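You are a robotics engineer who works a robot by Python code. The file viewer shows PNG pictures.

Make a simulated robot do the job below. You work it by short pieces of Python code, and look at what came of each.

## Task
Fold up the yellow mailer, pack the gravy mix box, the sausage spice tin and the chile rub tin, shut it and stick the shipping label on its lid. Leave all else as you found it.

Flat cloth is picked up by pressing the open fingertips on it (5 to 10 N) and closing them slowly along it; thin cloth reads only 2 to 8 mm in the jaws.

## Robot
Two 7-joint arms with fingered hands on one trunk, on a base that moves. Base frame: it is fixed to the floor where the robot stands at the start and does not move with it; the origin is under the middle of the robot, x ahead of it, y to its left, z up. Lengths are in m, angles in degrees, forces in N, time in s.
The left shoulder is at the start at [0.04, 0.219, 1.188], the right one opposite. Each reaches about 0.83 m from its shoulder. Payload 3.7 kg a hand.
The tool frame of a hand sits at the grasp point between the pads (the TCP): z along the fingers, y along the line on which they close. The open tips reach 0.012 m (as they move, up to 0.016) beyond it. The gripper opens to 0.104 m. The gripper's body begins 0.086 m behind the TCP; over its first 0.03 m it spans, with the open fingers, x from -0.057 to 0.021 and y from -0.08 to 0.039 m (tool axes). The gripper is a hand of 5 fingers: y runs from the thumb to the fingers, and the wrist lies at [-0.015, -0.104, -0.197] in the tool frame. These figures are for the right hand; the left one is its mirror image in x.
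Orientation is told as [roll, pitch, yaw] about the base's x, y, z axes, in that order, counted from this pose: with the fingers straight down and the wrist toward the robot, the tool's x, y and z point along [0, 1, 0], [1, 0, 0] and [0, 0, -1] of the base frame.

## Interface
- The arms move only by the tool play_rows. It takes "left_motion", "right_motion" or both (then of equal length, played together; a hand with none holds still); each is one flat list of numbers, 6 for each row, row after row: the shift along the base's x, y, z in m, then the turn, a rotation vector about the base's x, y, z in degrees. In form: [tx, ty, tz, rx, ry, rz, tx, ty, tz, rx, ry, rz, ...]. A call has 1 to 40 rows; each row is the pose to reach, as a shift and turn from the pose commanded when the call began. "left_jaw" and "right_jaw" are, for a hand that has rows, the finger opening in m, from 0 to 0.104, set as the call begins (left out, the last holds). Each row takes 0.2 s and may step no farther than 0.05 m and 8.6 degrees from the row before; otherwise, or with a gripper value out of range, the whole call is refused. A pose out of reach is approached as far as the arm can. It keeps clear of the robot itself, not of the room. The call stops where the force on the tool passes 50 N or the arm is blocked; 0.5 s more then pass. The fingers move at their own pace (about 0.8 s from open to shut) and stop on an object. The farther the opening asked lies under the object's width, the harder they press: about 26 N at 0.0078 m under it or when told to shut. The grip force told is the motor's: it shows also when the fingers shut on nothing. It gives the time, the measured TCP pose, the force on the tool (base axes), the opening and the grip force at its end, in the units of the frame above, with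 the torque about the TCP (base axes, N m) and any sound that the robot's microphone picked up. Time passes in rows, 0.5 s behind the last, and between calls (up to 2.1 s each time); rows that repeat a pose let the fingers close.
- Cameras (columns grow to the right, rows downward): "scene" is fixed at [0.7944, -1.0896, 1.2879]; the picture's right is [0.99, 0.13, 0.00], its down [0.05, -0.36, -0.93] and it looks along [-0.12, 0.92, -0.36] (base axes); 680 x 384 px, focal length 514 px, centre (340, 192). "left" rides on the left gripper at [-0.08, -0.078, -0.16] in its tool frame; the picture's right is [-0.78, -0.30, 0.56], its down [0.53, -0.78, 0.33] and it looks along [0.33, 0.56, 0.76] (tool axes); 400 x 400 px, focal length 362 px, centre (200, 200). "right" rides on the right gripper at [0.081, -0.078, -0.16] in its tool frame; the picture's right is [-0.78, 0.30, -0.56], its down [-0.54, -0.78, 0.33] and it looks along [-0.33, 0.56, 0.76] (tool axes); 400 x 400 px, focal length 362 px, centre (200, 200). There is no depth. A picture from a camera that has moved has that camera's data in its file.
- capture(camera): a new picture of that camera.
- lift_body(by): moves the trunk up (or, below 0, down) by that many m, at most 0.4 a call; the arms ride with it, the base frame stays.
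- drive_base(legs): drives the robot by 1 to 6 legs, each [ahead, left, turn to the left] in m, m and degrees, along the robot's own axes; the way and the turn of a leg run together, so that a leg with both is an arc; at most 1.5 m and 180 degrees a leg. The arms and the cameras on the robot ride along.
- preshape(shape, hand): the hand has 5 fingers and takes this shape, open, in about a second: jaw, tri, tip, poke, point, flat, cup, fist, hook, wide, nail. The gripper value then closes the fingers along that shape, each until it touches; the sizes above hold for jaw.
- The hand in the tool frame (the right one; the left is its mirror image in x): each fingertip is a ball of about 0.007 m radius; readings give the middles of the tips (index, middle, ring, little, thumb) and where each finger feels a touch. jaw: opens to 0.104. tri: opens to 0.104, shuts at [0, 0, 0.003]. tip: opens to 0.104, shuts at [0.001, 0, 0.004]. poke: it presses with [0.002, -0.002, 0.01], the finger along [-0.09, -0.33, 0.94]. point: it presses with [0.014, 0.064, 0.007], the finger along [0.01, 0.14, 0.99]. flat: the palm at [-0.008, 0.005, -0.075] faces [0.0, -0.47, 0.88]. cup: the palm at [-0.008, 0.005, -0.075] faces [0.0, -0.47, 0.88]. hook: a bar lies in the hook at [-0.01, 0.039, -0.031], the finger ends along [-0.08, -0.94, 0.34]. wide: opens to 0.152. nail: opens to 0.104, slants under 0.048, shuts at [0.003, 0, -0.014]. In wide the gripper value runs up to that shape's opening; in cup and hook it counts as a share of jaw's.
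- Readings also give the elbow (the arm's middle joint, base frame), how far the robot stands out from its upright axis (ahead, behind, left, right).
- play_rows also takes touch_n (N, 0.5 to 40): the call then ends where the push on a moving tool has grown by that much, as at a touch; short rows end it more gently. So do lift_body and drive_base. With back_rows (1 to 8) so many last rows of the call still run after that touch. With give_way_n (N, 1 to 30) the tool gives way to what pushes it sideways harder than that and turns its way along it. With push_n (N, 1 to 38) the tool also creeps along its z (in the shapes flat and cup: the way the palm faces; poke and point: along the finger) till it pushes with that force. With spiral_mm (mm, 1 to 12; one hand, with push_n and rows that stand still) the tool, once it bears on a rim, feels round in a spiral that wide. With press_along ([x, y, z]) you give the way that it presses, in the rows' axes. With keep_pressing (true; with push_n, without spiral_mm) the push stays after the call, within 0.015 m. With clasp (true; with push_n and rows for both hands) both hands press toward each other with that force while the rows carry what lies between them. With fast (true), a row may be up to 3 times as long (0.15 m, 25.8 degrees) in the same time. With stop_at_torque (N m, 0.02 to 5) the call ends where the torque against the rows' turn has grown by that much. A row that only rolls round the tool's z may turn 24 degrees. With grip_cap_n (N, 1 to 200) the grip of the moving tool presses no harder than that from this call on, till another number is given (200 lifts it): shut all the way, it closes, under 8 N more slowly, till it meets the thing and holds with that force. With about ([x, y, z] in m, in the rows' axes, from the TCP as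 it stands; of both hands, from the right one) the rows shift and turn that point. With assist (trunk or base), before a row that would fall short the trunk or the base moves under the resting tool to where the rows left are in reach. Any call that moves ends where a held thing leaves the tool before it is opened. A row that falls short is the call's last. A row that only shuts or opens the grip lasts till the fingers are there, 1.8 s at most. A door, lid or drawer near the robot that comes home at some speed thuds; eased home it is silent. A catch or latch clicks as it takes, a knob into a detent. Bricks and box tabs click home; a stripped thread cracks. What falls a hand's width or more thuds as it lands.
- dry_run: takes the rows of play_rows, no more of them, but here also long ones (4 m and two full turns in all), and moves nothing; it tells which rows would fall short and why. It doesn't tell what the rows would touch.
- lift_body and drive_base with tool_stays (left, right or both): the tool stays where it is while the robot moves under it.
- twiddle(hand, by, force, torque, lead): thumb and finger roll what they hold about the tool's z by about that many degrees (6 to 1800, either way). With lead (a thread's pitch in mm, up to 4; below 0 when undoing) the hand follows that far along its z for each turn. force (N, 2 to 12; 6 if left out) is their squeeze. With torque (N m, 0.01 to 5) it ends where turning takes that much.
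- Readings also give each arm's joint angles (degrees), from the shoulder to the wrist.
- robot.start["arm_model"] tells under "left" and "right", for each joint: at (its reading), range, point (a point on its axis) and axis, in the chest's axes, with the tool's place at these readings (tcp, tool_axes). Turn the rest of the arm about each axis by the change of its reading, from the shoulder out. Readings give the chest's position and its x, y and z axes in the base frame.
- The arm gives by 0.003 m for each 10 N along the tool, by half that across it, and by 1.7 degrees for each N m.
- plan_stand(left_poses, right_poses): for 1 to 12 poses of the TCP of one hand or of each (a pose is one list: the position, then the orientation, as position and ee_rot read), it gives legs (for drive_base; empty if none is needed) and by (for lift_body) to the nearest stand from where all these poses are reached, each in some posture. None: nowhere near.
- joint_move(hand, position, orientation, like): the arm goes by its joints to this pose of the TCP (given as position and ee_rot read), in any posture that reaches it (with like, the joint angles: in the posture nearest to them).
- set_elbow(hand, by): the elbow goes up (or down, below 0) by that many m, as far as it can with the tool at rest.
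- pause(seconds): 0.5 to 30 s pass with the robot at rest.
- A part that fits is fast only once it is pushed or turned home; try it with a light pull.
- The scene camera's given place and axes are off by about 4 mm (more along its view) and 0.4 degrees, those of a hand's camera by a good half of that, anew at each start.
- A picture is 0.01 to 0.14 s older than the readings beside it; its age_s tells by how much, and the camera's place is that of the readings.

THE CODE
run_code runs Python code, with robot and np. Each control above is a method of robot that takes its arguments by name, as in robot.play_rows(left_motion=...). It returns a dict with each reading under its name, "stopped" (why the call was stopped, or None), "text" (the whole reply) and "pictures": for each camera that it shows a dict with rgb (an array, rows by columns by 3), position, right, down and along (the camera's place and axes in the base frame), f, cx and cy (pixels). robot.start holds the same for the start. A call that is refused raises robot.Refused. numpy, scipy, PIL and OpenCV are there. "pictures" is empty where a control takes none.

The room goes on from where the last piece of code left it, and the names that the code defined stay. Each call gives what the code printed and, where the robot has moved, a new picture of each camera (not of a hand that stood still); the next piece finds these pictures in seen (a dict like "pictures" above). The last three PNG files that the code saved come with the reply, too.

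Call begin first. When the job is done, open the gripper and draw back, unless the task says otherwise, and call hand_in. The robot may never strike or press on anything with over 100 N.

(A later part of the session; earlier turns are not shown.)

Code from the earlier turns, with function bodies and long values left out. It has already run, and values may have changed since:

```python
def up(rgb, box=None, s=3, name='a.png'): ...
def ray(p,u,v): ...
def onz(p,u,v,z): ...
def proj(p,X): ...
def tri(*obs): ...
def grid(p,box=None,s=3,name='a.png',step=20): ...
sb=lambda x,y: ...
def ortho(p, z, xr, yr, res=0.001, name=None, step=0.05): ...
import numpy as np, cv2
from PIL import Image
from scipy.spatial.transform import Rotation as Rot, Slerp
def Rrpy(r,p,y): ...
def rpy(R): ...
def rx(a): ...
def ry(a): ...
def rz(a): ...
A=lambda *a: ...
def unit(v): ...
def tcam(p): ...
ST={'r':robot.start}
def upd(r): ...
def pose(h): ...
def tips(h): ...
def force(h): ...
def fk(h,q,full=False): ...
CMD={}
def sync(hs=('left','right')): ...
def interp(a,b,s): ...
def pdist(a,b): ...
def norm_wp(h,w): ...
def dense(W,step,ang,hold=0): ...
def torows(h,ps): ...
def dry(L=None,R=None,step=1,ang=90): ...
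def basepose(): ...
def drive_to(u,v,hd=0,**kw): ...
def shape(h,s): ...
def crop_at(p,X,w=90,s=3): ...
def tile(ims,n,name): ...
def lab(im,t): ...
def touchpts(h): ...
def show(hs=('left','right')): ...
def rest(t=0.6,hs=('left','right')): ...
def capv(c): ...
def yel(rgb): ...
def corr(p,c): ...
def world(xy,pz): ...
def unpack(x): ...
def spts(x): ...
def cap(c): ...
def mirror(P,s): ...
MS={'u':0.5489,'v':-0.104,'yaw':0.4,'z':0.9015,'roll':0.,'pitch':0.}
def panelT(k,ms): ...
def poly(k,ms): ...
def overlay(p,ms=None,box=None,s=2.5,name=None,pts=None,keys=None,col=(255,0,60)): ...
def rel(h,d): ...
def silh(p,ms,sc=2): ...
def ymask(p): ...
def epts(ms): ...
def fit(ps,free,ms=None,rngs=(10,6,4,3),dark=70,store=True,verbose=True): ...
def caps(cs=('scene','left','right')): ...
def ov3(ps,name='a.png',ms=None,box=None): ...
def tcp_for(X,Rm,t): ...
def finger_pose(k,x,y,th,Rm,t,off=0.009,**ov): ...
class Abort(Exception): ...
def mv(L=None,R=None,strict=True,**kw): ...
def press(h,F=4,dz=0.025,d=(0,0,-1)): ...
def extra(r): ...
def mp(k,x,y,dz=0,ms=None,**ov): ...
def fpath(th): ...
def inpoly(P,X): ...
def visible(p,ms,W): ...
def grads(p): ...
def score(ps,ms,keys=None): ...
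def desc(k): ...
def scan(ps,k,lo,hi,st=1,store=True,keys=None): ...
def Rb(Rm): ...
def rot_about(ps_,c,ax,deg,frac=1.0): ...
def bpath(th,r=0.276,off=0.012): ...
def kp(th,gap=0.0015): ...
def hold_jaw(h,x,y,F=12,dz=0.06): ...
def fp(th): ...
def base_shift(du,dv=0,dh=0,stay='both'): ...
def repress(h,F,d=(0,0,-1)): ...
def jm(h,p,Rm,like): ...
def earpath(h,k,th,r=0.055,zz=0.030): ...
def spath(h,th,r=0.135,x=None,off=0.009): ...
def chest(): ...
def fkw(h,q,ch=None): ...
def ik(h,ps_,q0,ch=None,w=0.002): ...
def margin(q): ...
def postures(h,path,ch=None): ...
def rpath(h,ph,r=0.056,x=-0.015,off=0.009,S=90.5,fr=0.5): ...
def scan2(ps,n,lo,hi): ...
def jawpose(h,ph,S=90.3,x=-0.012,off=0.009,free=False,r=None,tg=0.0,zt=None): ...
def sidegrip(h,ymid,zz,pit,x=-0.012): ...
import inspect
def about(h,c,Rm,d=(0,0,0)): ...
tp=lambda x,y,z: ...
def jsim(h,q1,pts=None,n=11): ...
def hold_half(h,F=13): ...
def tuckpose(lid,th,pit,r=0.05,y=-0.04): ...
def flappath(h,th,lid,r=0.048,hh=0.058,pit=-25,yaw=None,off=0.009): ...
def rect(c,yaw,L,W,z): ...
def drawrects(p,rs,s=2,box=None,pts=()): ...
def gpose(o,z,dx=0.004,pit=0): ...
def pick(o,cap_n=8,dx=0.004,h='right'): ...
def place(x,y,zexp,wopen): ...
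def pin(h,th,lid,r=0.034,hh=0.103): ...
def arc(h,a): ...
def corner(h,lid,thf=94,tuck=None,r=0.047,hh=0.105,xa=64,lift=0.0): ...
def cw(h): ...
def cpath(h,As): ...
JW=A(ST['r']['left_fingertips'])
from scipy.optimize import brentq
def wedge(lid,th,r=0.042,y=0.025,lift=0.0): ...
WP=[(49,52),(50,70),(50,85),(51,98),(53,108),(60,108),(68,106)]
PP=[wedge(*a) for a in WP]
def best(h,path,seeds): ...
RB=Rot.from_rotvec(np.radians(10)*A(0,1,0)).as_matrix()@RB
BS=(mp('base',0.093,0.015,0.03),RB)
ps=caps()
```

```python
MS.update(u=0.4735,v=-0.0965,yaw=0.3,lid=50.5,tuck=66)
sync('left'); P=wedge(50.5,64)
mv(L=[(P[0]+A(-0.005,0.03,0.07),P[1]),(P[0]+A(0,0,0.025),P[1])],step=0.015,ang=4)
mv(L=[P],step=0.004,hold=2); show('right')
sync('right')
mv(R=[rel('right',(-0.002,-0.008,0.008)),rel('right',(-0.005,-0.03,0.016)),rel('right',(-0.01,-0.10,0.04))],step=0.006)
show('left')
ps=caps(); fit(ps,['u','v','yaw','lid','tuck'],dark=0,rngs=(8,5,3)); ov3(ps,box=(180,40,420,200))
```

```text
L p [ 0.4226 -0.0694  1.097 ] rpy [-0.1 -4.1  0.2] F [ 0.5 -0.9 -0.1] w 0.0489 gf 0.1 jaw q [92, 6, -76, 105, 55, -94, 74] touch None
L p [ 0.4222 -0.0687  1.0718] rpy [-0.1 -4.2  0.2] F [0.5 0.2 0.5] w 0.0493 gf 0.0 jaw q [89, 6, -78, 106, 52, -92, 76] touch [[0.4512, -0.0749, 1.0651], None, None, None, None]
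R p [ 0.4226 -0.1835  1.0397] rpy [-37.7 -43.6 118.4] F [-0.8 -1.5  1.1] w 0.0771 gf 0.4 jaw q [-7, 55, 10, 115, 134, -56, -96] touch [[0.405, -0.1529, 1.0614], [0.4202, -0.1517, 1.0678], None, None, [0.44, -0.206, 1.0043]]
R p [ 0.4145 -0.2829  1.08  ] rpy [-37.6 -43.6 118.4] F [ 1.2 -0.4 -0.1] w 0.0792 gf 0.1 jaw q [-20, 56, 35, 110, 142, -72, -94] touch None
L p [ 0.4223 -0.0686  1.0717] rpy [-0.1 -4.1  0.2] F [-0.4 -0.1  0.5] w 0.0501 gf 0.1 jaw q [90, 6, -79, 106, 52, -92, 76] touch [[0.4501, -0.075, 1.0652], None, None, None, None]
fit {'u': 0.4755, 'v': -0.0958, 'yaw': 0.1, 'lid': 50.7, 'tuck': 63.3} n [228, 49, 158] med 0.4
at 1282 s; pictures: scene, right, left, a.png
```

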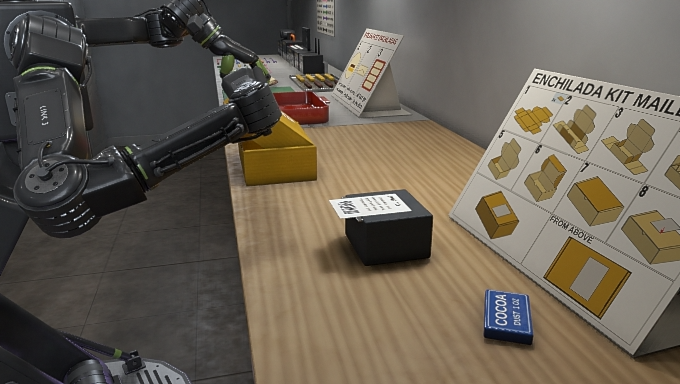

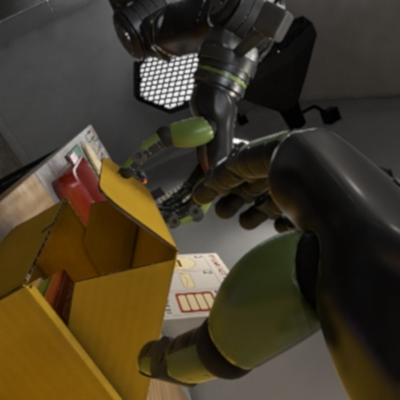

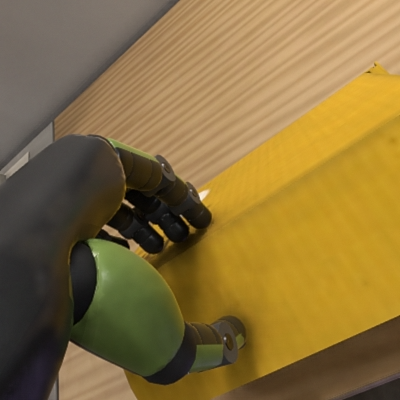

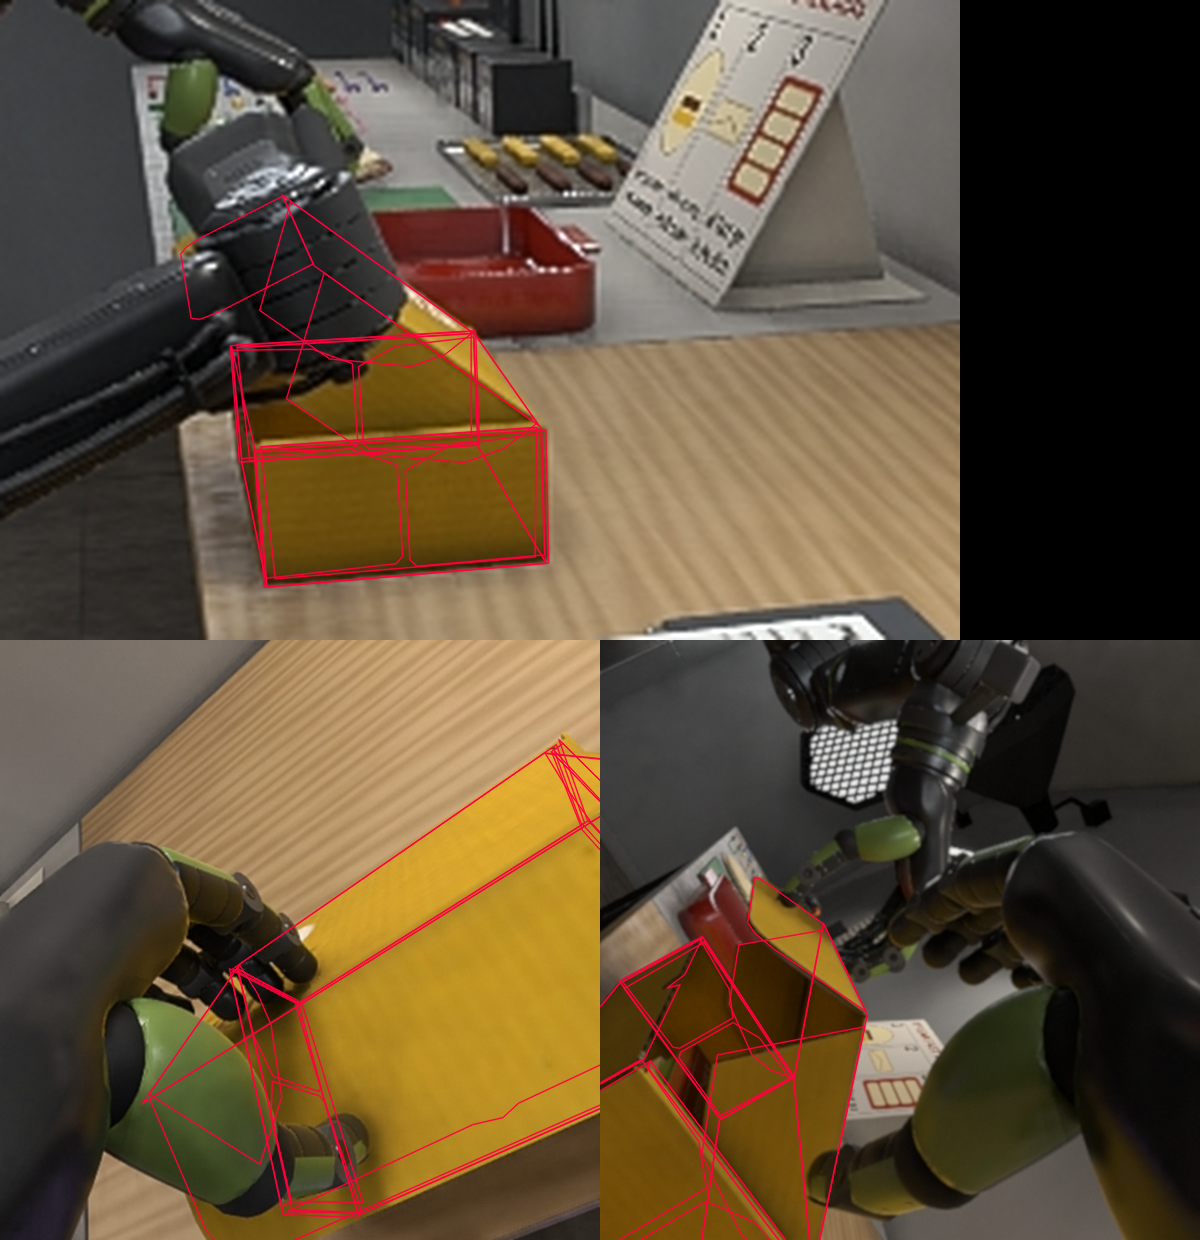

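```python
MS.update(u=0.4745,v=-0.0962,yaw=0.2)
BS=(mp('base',0.0945,0.018,0.03),RB)
W=[(A(0.50,-0.31,1.09),Rrpy(-10,-25,98)),(A(0.60,-0.25,1.05),RB),(BS[0]+A(0.03,-0.02,0.06),RB),(BS[0]+A(0.02,0,0),RB)]
r=dry(R=W+[BS]); assert 'every row' in r['text']
mv(R=W,rj=0.004,step=0.02,ang=5); sync('right')
mv(R=[BS],step=0.003,hold=2); print(tips('right').round(4)); show('left')
ps=caps(); fit(ps,['u','v','yaw','lid','tuck'],dark=0,rngs=(5,3),store=False); ov3(ps,box=(180,40,420,200))
```

```text
every row is in reach
right fingertips at the last pose, as now bent (base frame): [[0.537, 0.175, 0.94], [0.553, 0.181, 0.937], [0.57, 0.186, 0.938], [0.587, 0.19, 0.95], [0.573, 0.09, 0.917]]
R p [ 0.5908 -0.0756  0.9323] rpy [ 10.1 -13.8  87.9] F [-0.1  0.7  0.3] w 0.0041 gf 0.1 jaw q [60, 30, -43, 54, 99, -77, -58] touch None
R p [ 0.5677 -0.0788  0.9303] rpy [ 10.1 -13.9  87.8] F [ 0.7 -0.1  0. ] w 0.0041 gf 0.1 jaw q [56, 33, -42, 64, 99, -75, -53] touch [[0.5558, -0.0681, 0.9304], None, None, None, None]
[[ 0.5617 -0.0686  0.9295]
 [ 0.5782 -0.0687  0.9271]
 [ 0.5954 -0.0695  0.9271]
 [ 0.6125 -0.0711  0.937 ]
 [ 0.5663 -0.0881  0.925 ]]
L p [ 0.4224 -0.0687  1.0719] rpy [-0.1 -4.2  0.2] F [0.6 0.3 0.6] w 0.0507 gf 0.1 jaw q [90, 6, -79, 106, 52, -92, 76] touch [None, [0.4535, -0.0556, 1.0633], None, None, None]
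fit {'u': 0.4745, 'v': -0.0974, 'yaw': 0.8, 'lid': 49.4, 'tuck': 60.6} n [164, 55, 43] med 0.47
at 1290 s; pictures: scene, right, a.png
```

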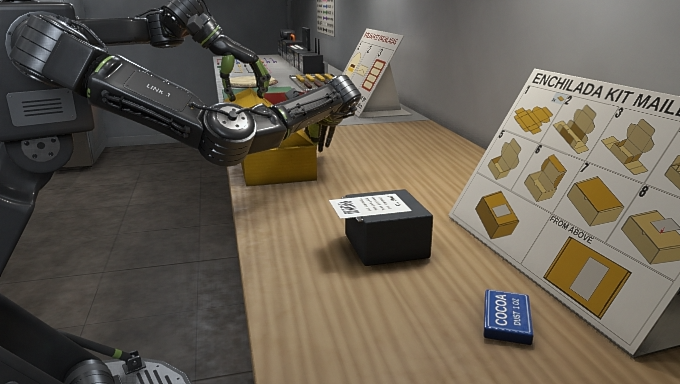

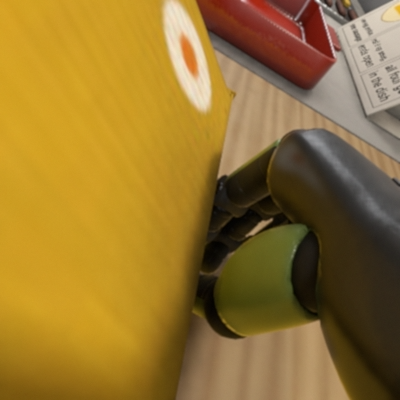

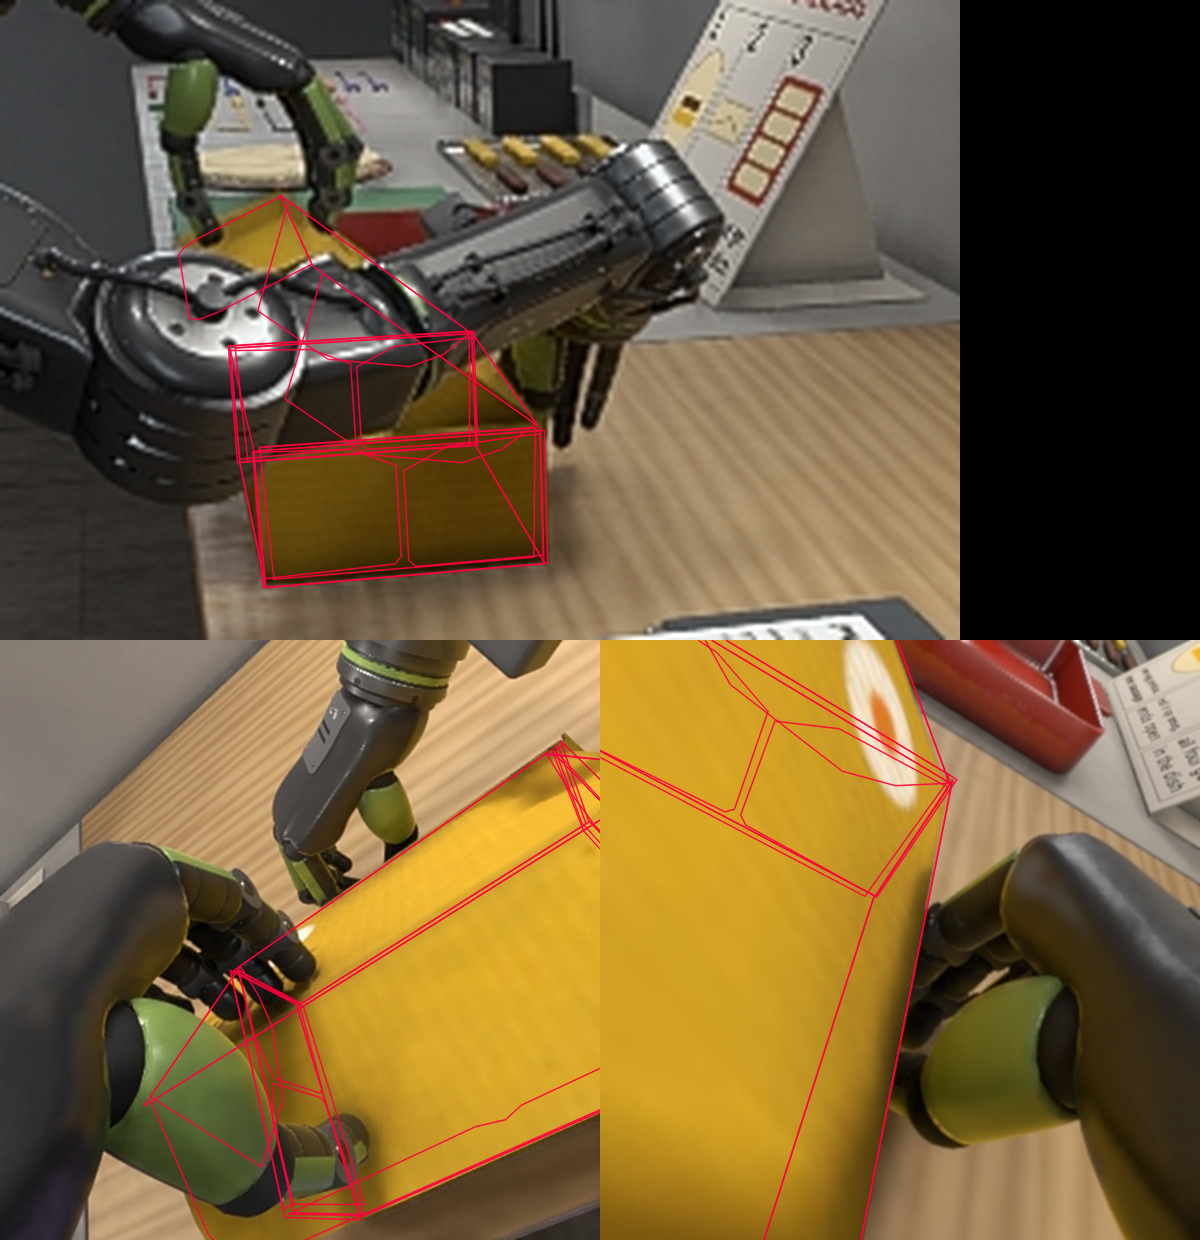

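```python
r=upd(robot.set_elbow(hand='right',by=0.10)); print(extra(r)); show('right'); sync('right')
MS.update(u=0.4755,yaw=0.4)
mv(L=[wedge(*a) for a in[(50.5,68),(50.5,74),(50.5,80),(50.5,86)]],step=0.004,ang=2,hold=1)
mv(L=[wedge(*a) for a in[(51,92),(51.5,98),(52,103),(53,108)]],step=0.004,ang=2,hold=2); show('right')
MS.update(lid=53,tuck=104)
ps=caps(); fit(ps,['u','v','yaw','lid','tuck'],dark=0,rngs=(8,5,3),store=False); ov3(ps,box=(200,70,350,200))
```

```text
[]
R p [ 0.5677 -0.079   0.9302] rpy [ 10.1 -13.9  87.8] F [-0.2  0.3 -0.4] w 0.0046 gf 0.1 jaw q [81, 42, -95, 64, 140, -55, -66] touch [[0.5545, -0.0693, 0.9298], None, None, None, None]
L p [ 0.4277 -0.0687  1.0621] rpy [  0.  -13.9   0.7] F [-2.  -0.1  0.7] w 0.0501 gf 0.0 jaw q [88, 7, -83, 112, 40, -90, 82] touch [None, None, None, None, [0.3991, -0.0684, 1.0471]]
L p [ 0.4367 -0.0681  1.0452] rpy [ -0.1 -18.    0.2] F [-3.2  0.2  2.8] w 0.0502 gf 0.1 jaw q [86, 8, -86, 113, 33, -88, 84] touch [None, None, None, None, [0.4114, -0.0679, 1.0293]]
R p [ 0.5678 -0.0791  0.9303] rpy [ 10.1 -13.9  87.8] F [0.9 0.4 0.1] w 0.0048 gf 0.0 jaw q [81, 41, -95, 64, 140, -55, -66] touch [[0.5548, -0.0694, 0.9289], None, None, None, None]
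fit {'u': 0.4757, 'v': -0.099, 'yaw': 0.8, 'lid': 53.2, 'tuck': 97.6} n [243, 42, 54] med 0.57
at 1295 s; pictures: scene, left, a.png
```

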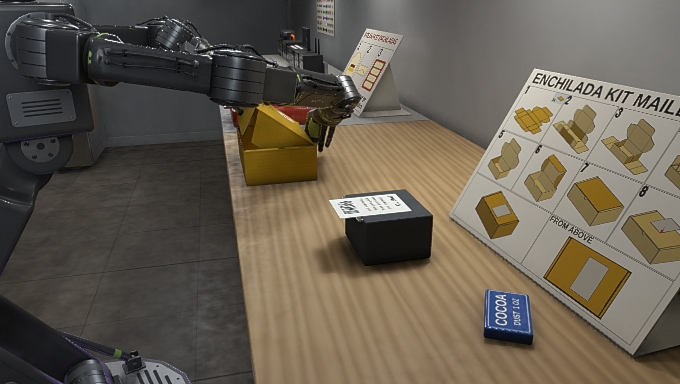

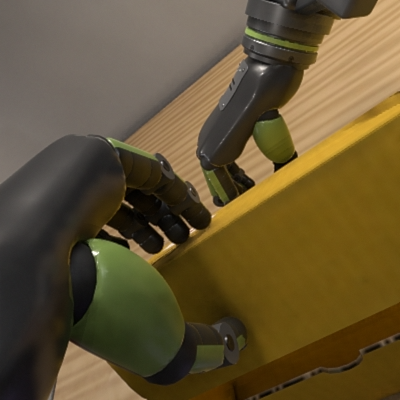

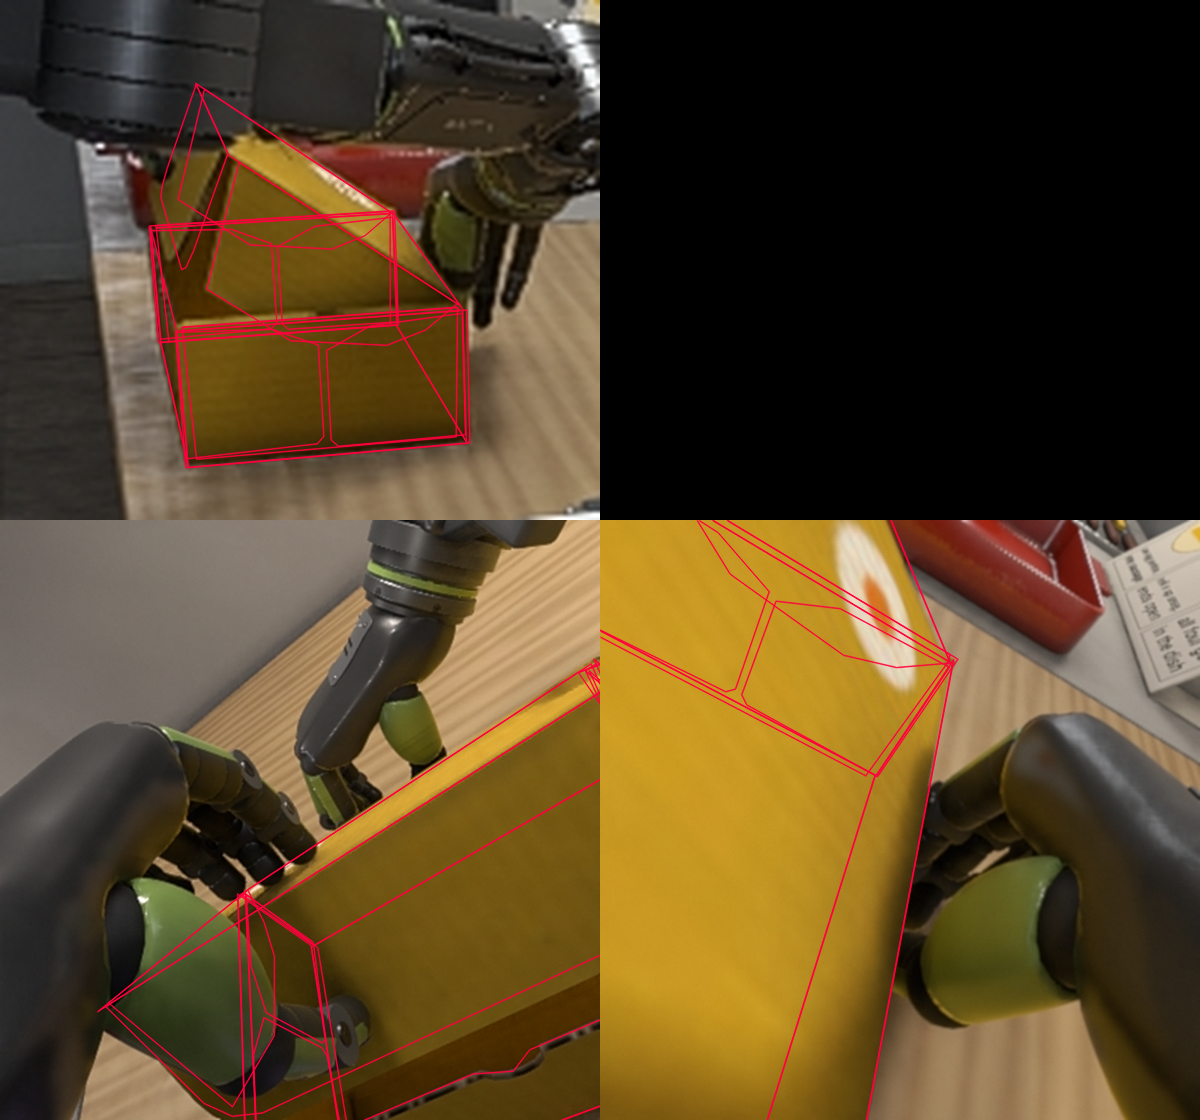

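```python
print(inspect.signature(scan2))
def tip_x(ms): 
    Rt,tt=panelT('base',ms); return ((mp('tuck',0.3775,0,ms=ms)-tt)@Rt).round(4)
res_=[]
for l in np.arange(49,60.1,1):
    for t in np.arange(94,116.1,1):
        ms={**MS,'lid':float(l),'tuck':float(t)}; res_.append((score(ps[:2],ms,['lid','tuck','dR']),l,t))
res_.sort(reverse=True); print([(round(a,1),b,c) for a,b,c in res_[:8]])
ms={**MS,'lid':float(res_[0][1]),'tuck':float(res_[0][2])}; print(tip_x(ms))
Image.fromarray(np.hstack([overlay(ps[0],ms,box=(225,90,325,190),s=7,keys=['tuck','F','lid']),overlay(ps[1],ms,box=(100,100,400,400),s=7/3,keys=['tuck','F','lid'])[:700]])).save('a.png')
Image.fromarray(overlay(ps[0],ms,box=(225,90,325,190),s=7,keys=[])).save('b.png')
```

```text
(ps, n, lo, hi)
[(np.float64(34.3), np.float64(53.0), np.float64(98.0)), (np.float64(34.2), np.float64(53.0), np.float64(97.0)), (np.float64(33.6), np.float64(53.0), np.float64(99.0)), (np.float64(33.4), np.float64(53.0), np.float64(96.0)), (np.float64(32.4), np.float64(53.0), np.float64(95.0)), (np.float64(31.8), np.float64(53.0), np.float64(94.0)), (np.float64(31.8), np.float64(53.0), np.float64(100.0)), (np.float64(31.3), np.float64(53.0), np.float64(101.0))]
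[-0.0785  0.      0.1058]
at 1295 s; pictures: a.png, b.png
```

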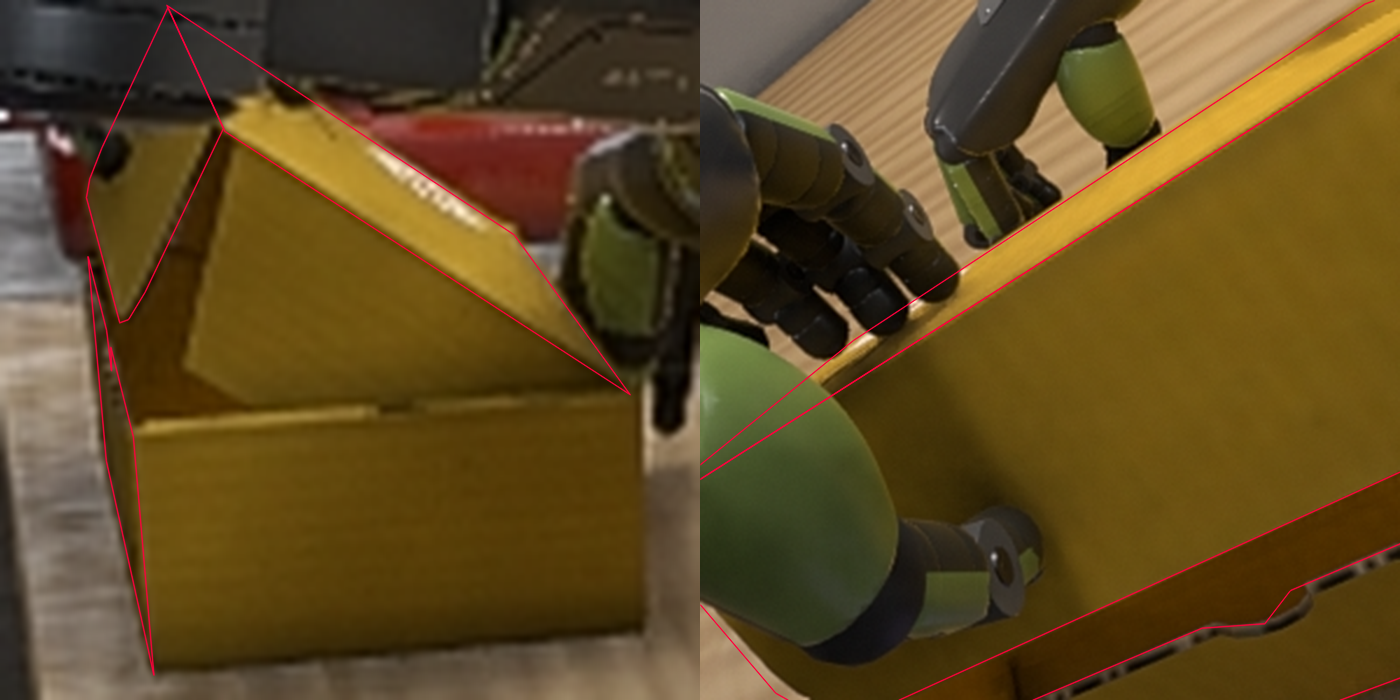

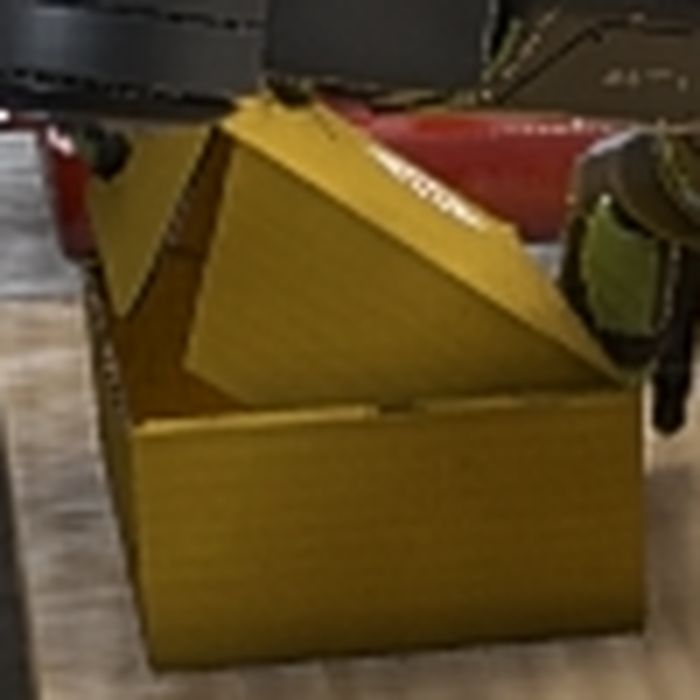

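```python
mv(L=[wedge(*a) for a in[(54,111),(56,113),(58,115)]],step=0.003,ang=2,hold=2); show('right')
def meas(ls,ts):
    global ps
    ps=caps(); res_=[]
    for l in ls:
        for t in ts:
            ms={**MS,'lid':float(l),'tuck':float(t)}; res_.append((float(score(ps[:2],ms,['lid','tuck','dR'])),float(l),float(t)))
    res_.sort(reverse=True); print([(round(a,1),b,c) for a,b,c in res_[:6]])
    ms={**MS,'lid':res_[0][1],'tuck':res_[0][2]}; print(tip_x(ms))
    Image.fromarray(np.hstack([overlay(ps[0],ms,box=(225,90,325,190),s=7,keys=['tuck','F','lid']),overlay(ps[1],ms,box=(100,100,400,400),s=7/3,keys=['tuck','F','lid'])[:700]])).save('a.png')
    return ms
ms=meas(np.arange(54,63.1,1),np.arange(96,116.1,1))
```

```text
L p [ 0.4357 -0.0687  1.0341] rpy [ -0.2 -21.7   0.3] F [-3.3  0.5  2.2] w 0.05 gf 0.1 jaw q [85, 8, -90, 115, 26, -88, 87] touch [None, None, None, None, [0.4115, -0.07, 1.0182]]
R p [ 0.568 -0.079  0.93 ] rpy [ 10.1 -13.8  87.8] F [ 2.4 -0.1 -0.4] w 0.0054 gf 0.1 jaw q [81, 41, -95, 64, 140, -55, -66] touch [[0.5552, -0.0687, 0.9299], None, None, None, None]
[(35.1, 58.0, 104.0), (34.9, 58.0, 105.0), (33.9, 58.0, 103.0), (33.5, 58.0, 106.0), (33.3, 58.0, 101.0), (33.2, 58.0, 99.0)]
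[-0.0734 -0.      0.0895]
at 1297 s; pictures: scene, left, a.png
```

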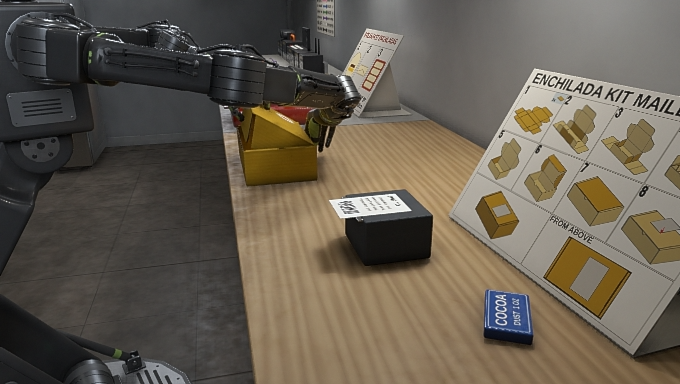

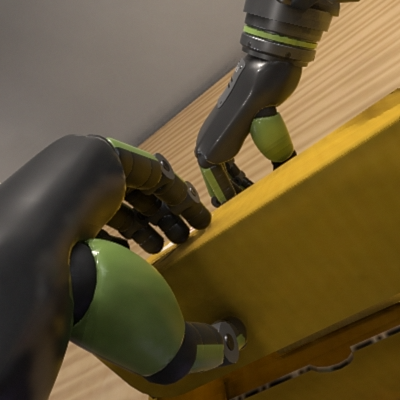

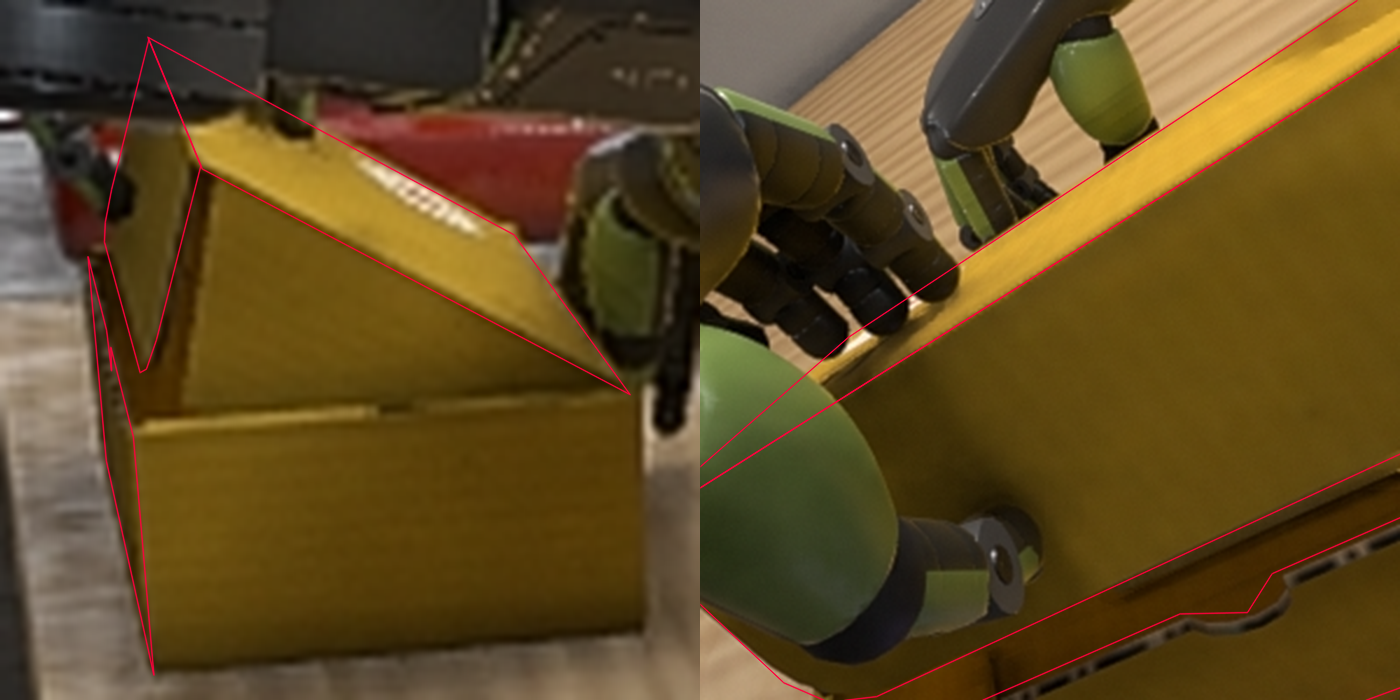

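```python
mv(L=[wedge(*a) for a in[(59,116.5),(61,116.5),(63,116.5),(65,116)]],step=0.002,ang=2,hold=2); show('right')
ms=meas(np.arange(59,68.1,1),np.arange(98,112.1,1))
```

```text
L p [ 0.4318 -0.0678  1.0192] rpy [  0.  -28.7   0.6] F [-3.   0.2  2.5] w 0.0501 gf 0.0 jaw q [82, 9, -95, 118, 14, -90, 92] touch [None, None, None, None, [0.4113, -0.0682, 1.0]]
R p [ 0.5677 -0.079   0.9304] rpy [ 10.1 -13.9  87.8] F [ 2.4 -0.6  0. ] w 0.0046 gf 0.0 jaw q [81, 41, -95, 64, 140, -55, -66] touch [[0.5562, -0.069, 0.9297], None, None, None, None]
[(37.1, 64.0, 107.0), (37.1, 64.0, 108.0), (36.3, 64.0, 106.0), (36.0, 64.0, 103.0), (35.9, 64.0, 102.0), (35.9, 64.0, 101.0)]
[-0.0702  0.      0.073 ]
at 1300 s; pictures: scene, left, a.png
```

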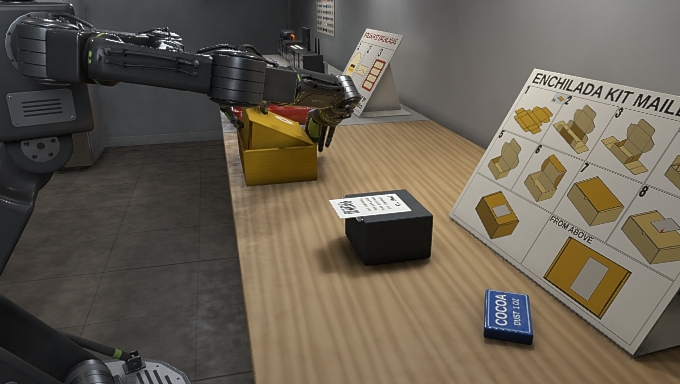

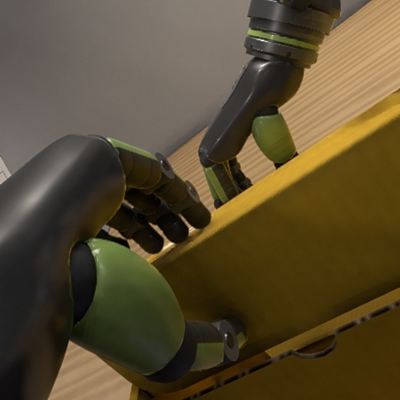

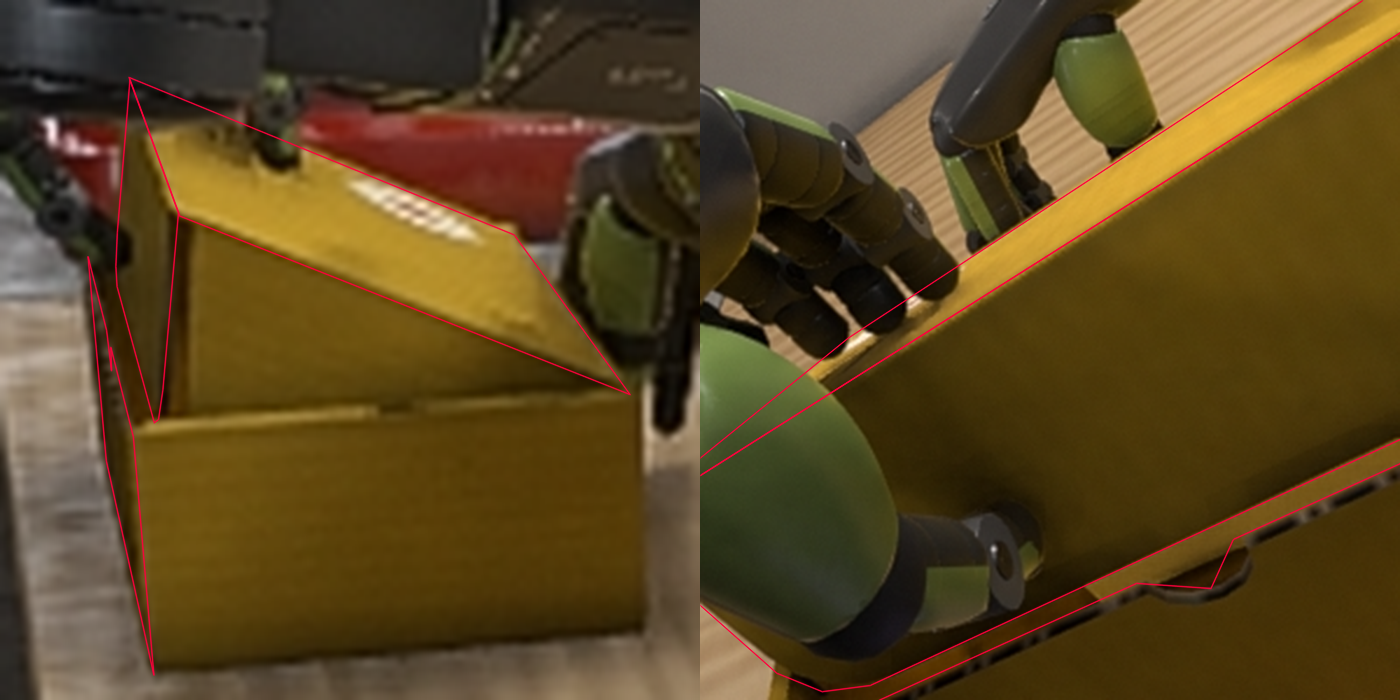

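```python
mv(L=[wedge(*a) for a in[(67,115),(69,113)]],step=0.002,ang=2,hold=1)
def wedge2(lid,back,lift=0.0,rise=0):
    p,Rm=wedge(69,113); Fm=p+Rm@JW[0]
    Hh=mp('lid',0.155,0); Rr=Rot.from_rotvec(rz(MS['yaw'])@A(0,-1,0)*np.radians(lid-69)).as_matrix()
    F2=Hh+Rr@(Fm-Hh)+A(-back,0,lift); R2=Rb(Rrpy(0,rpy(Rm)[1]+rise,0)); return (F2-R2@JW[0],R2)
mv(L=[wedge2(70,0.003,rise=3),wedge2(71,0.006,rise=7),wedge2(72,0.009,rise=12)],step=0.002,ang=1.5,hold=2); show('right')
ms=meas(np.arange(66,76.1,1),np.arange(92,110.1,1))
```

```text
L p [ 0.4269 -0.0678  1.0116] rpy [  0.1 -33.6   0.2] F [-1.  -0.9  1.7] w 0.05 gf 0.1 jaw q [80, 9, -99, 120, 6, -91, 95] touch [[0.4536, -0.0741, 1.0204], [0.4537, -0.0562, 1.0206], None, None, [0.4065, -0.0688, 0.9901]]
L p [ 0.4136 -0.069   1.0127] rpy [ -0.2 -21.8   0.5] F [1.5 0.1 2.2] w 0.0495 gf 0.1 jaw q [82, 9, -93, 119, 22, -91, 90] touch [[0.4417, -0.0745, 1.0137], [0.4468, -0.0557, 1.0132], None, None, None]
R p [ 0.5674 -0.079   0.9303] rpy [ 10.1 -13.9  87.9] F [-0.1 -0.3 -0. ] w 0.004 gf 0.1 jaw q [81, 42, -95, 64, 140, -55, -66] touch None
[(31.2, 73.0, 92.0), (31.1, 73.0, 93.0), (31.0, 73.0, 97.0), (30.9, 73.0, 95.0), (30.8, 73.0, 94.0), (30.5, 73.0, 96.0)]
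[-0.086  -0.      0.0524]
at 1304 s; pictures: scene, left, a.png
```

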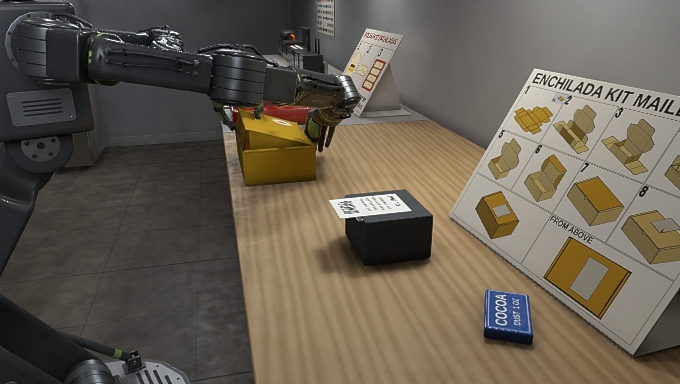

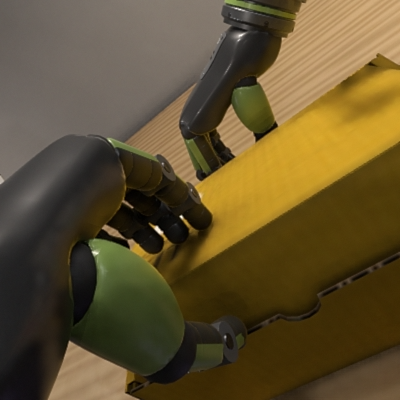

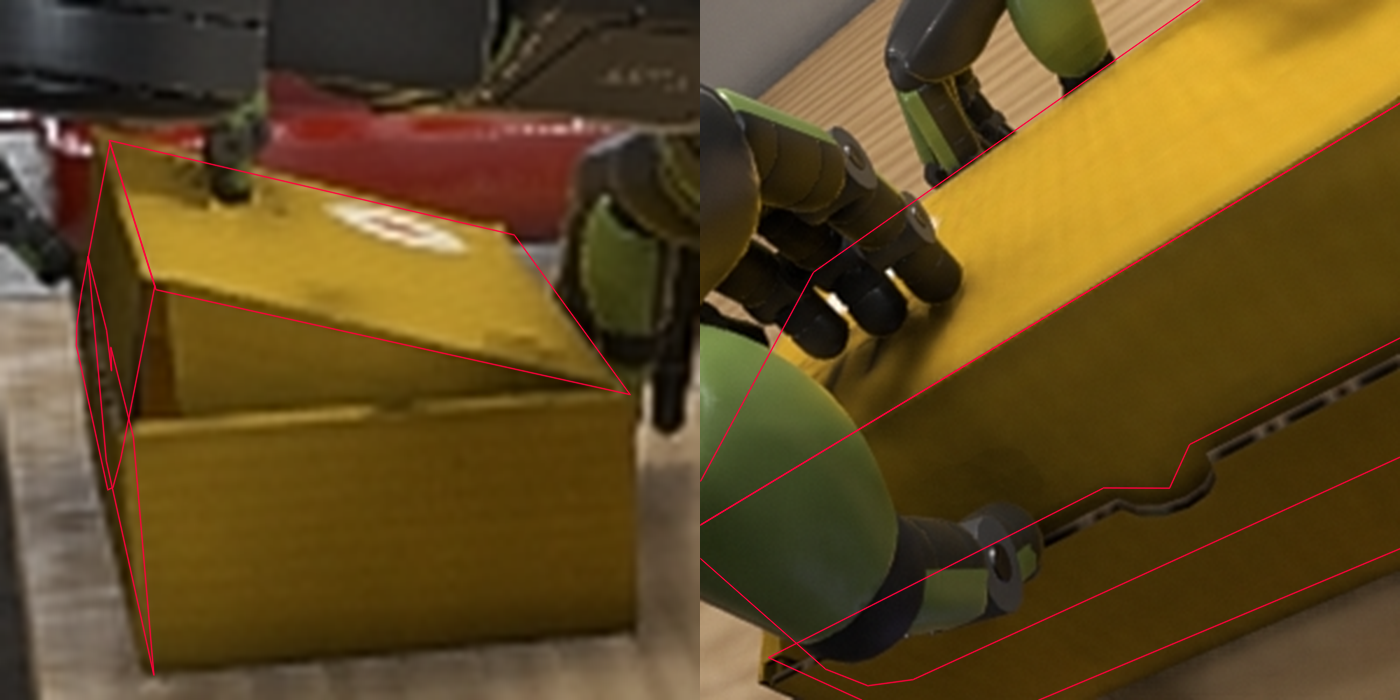

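```python
mv(L=[rel('left',(-0.003,0,0.035))],step=0.005,hold=2)
MS.update(u=0.471,lid=70,tuck=100)
ps=caps(); fit(ps[:2],['u','v','yaw','lid'],dark=0,rngs=(8,5,3)); ov3(ps,name='b.png',box=(200,70,350,200))
Rm=Rb(Rrpy(0,-8,-5))
mv(L=[(mp('base',-0.056,-0.005,0.155),Rm)],lj=0.008,step=0.01,hold=3)
ps=caps(); ov3(ps,box=(200,70,350,200)); print(tips('left').round(4))
```

```text
L p [ 0.4113 -0.069   1.0491] rpy [ -0.2 -21.8   0.5] F [-0.4 -0.2  0.2] w 0.0504 gf 0.0 jaw q [85, 9, -88, 120, 27, -94, 88] touch None
fit {'u': 0.4724, 'v': -0.094, 'yaw': 1.1, 'lid': 71.1} n [227, 69] med 0.43
L p [ 0.4141 -0.0972  1.0565] rpy [ 0.  -8.3 -3.8] F [-0.1  0.1  0.3] w 0.0097 gf 0.1 jaw q [88, 4, -82, 109, 46, -90, 78] touch None
[[ 0.4243 -0.1043  1.0548]
 [ 0.4259 -0.0864  1.055 ]
 [ 0.4279 -0.0708  1.0583]
 [ 0.4295 -0.0561  1.0703]
 [ 0.4066 -0.0965  1.0542]]
at 1308 s; pictures: scene, left, b.png, a.png
```

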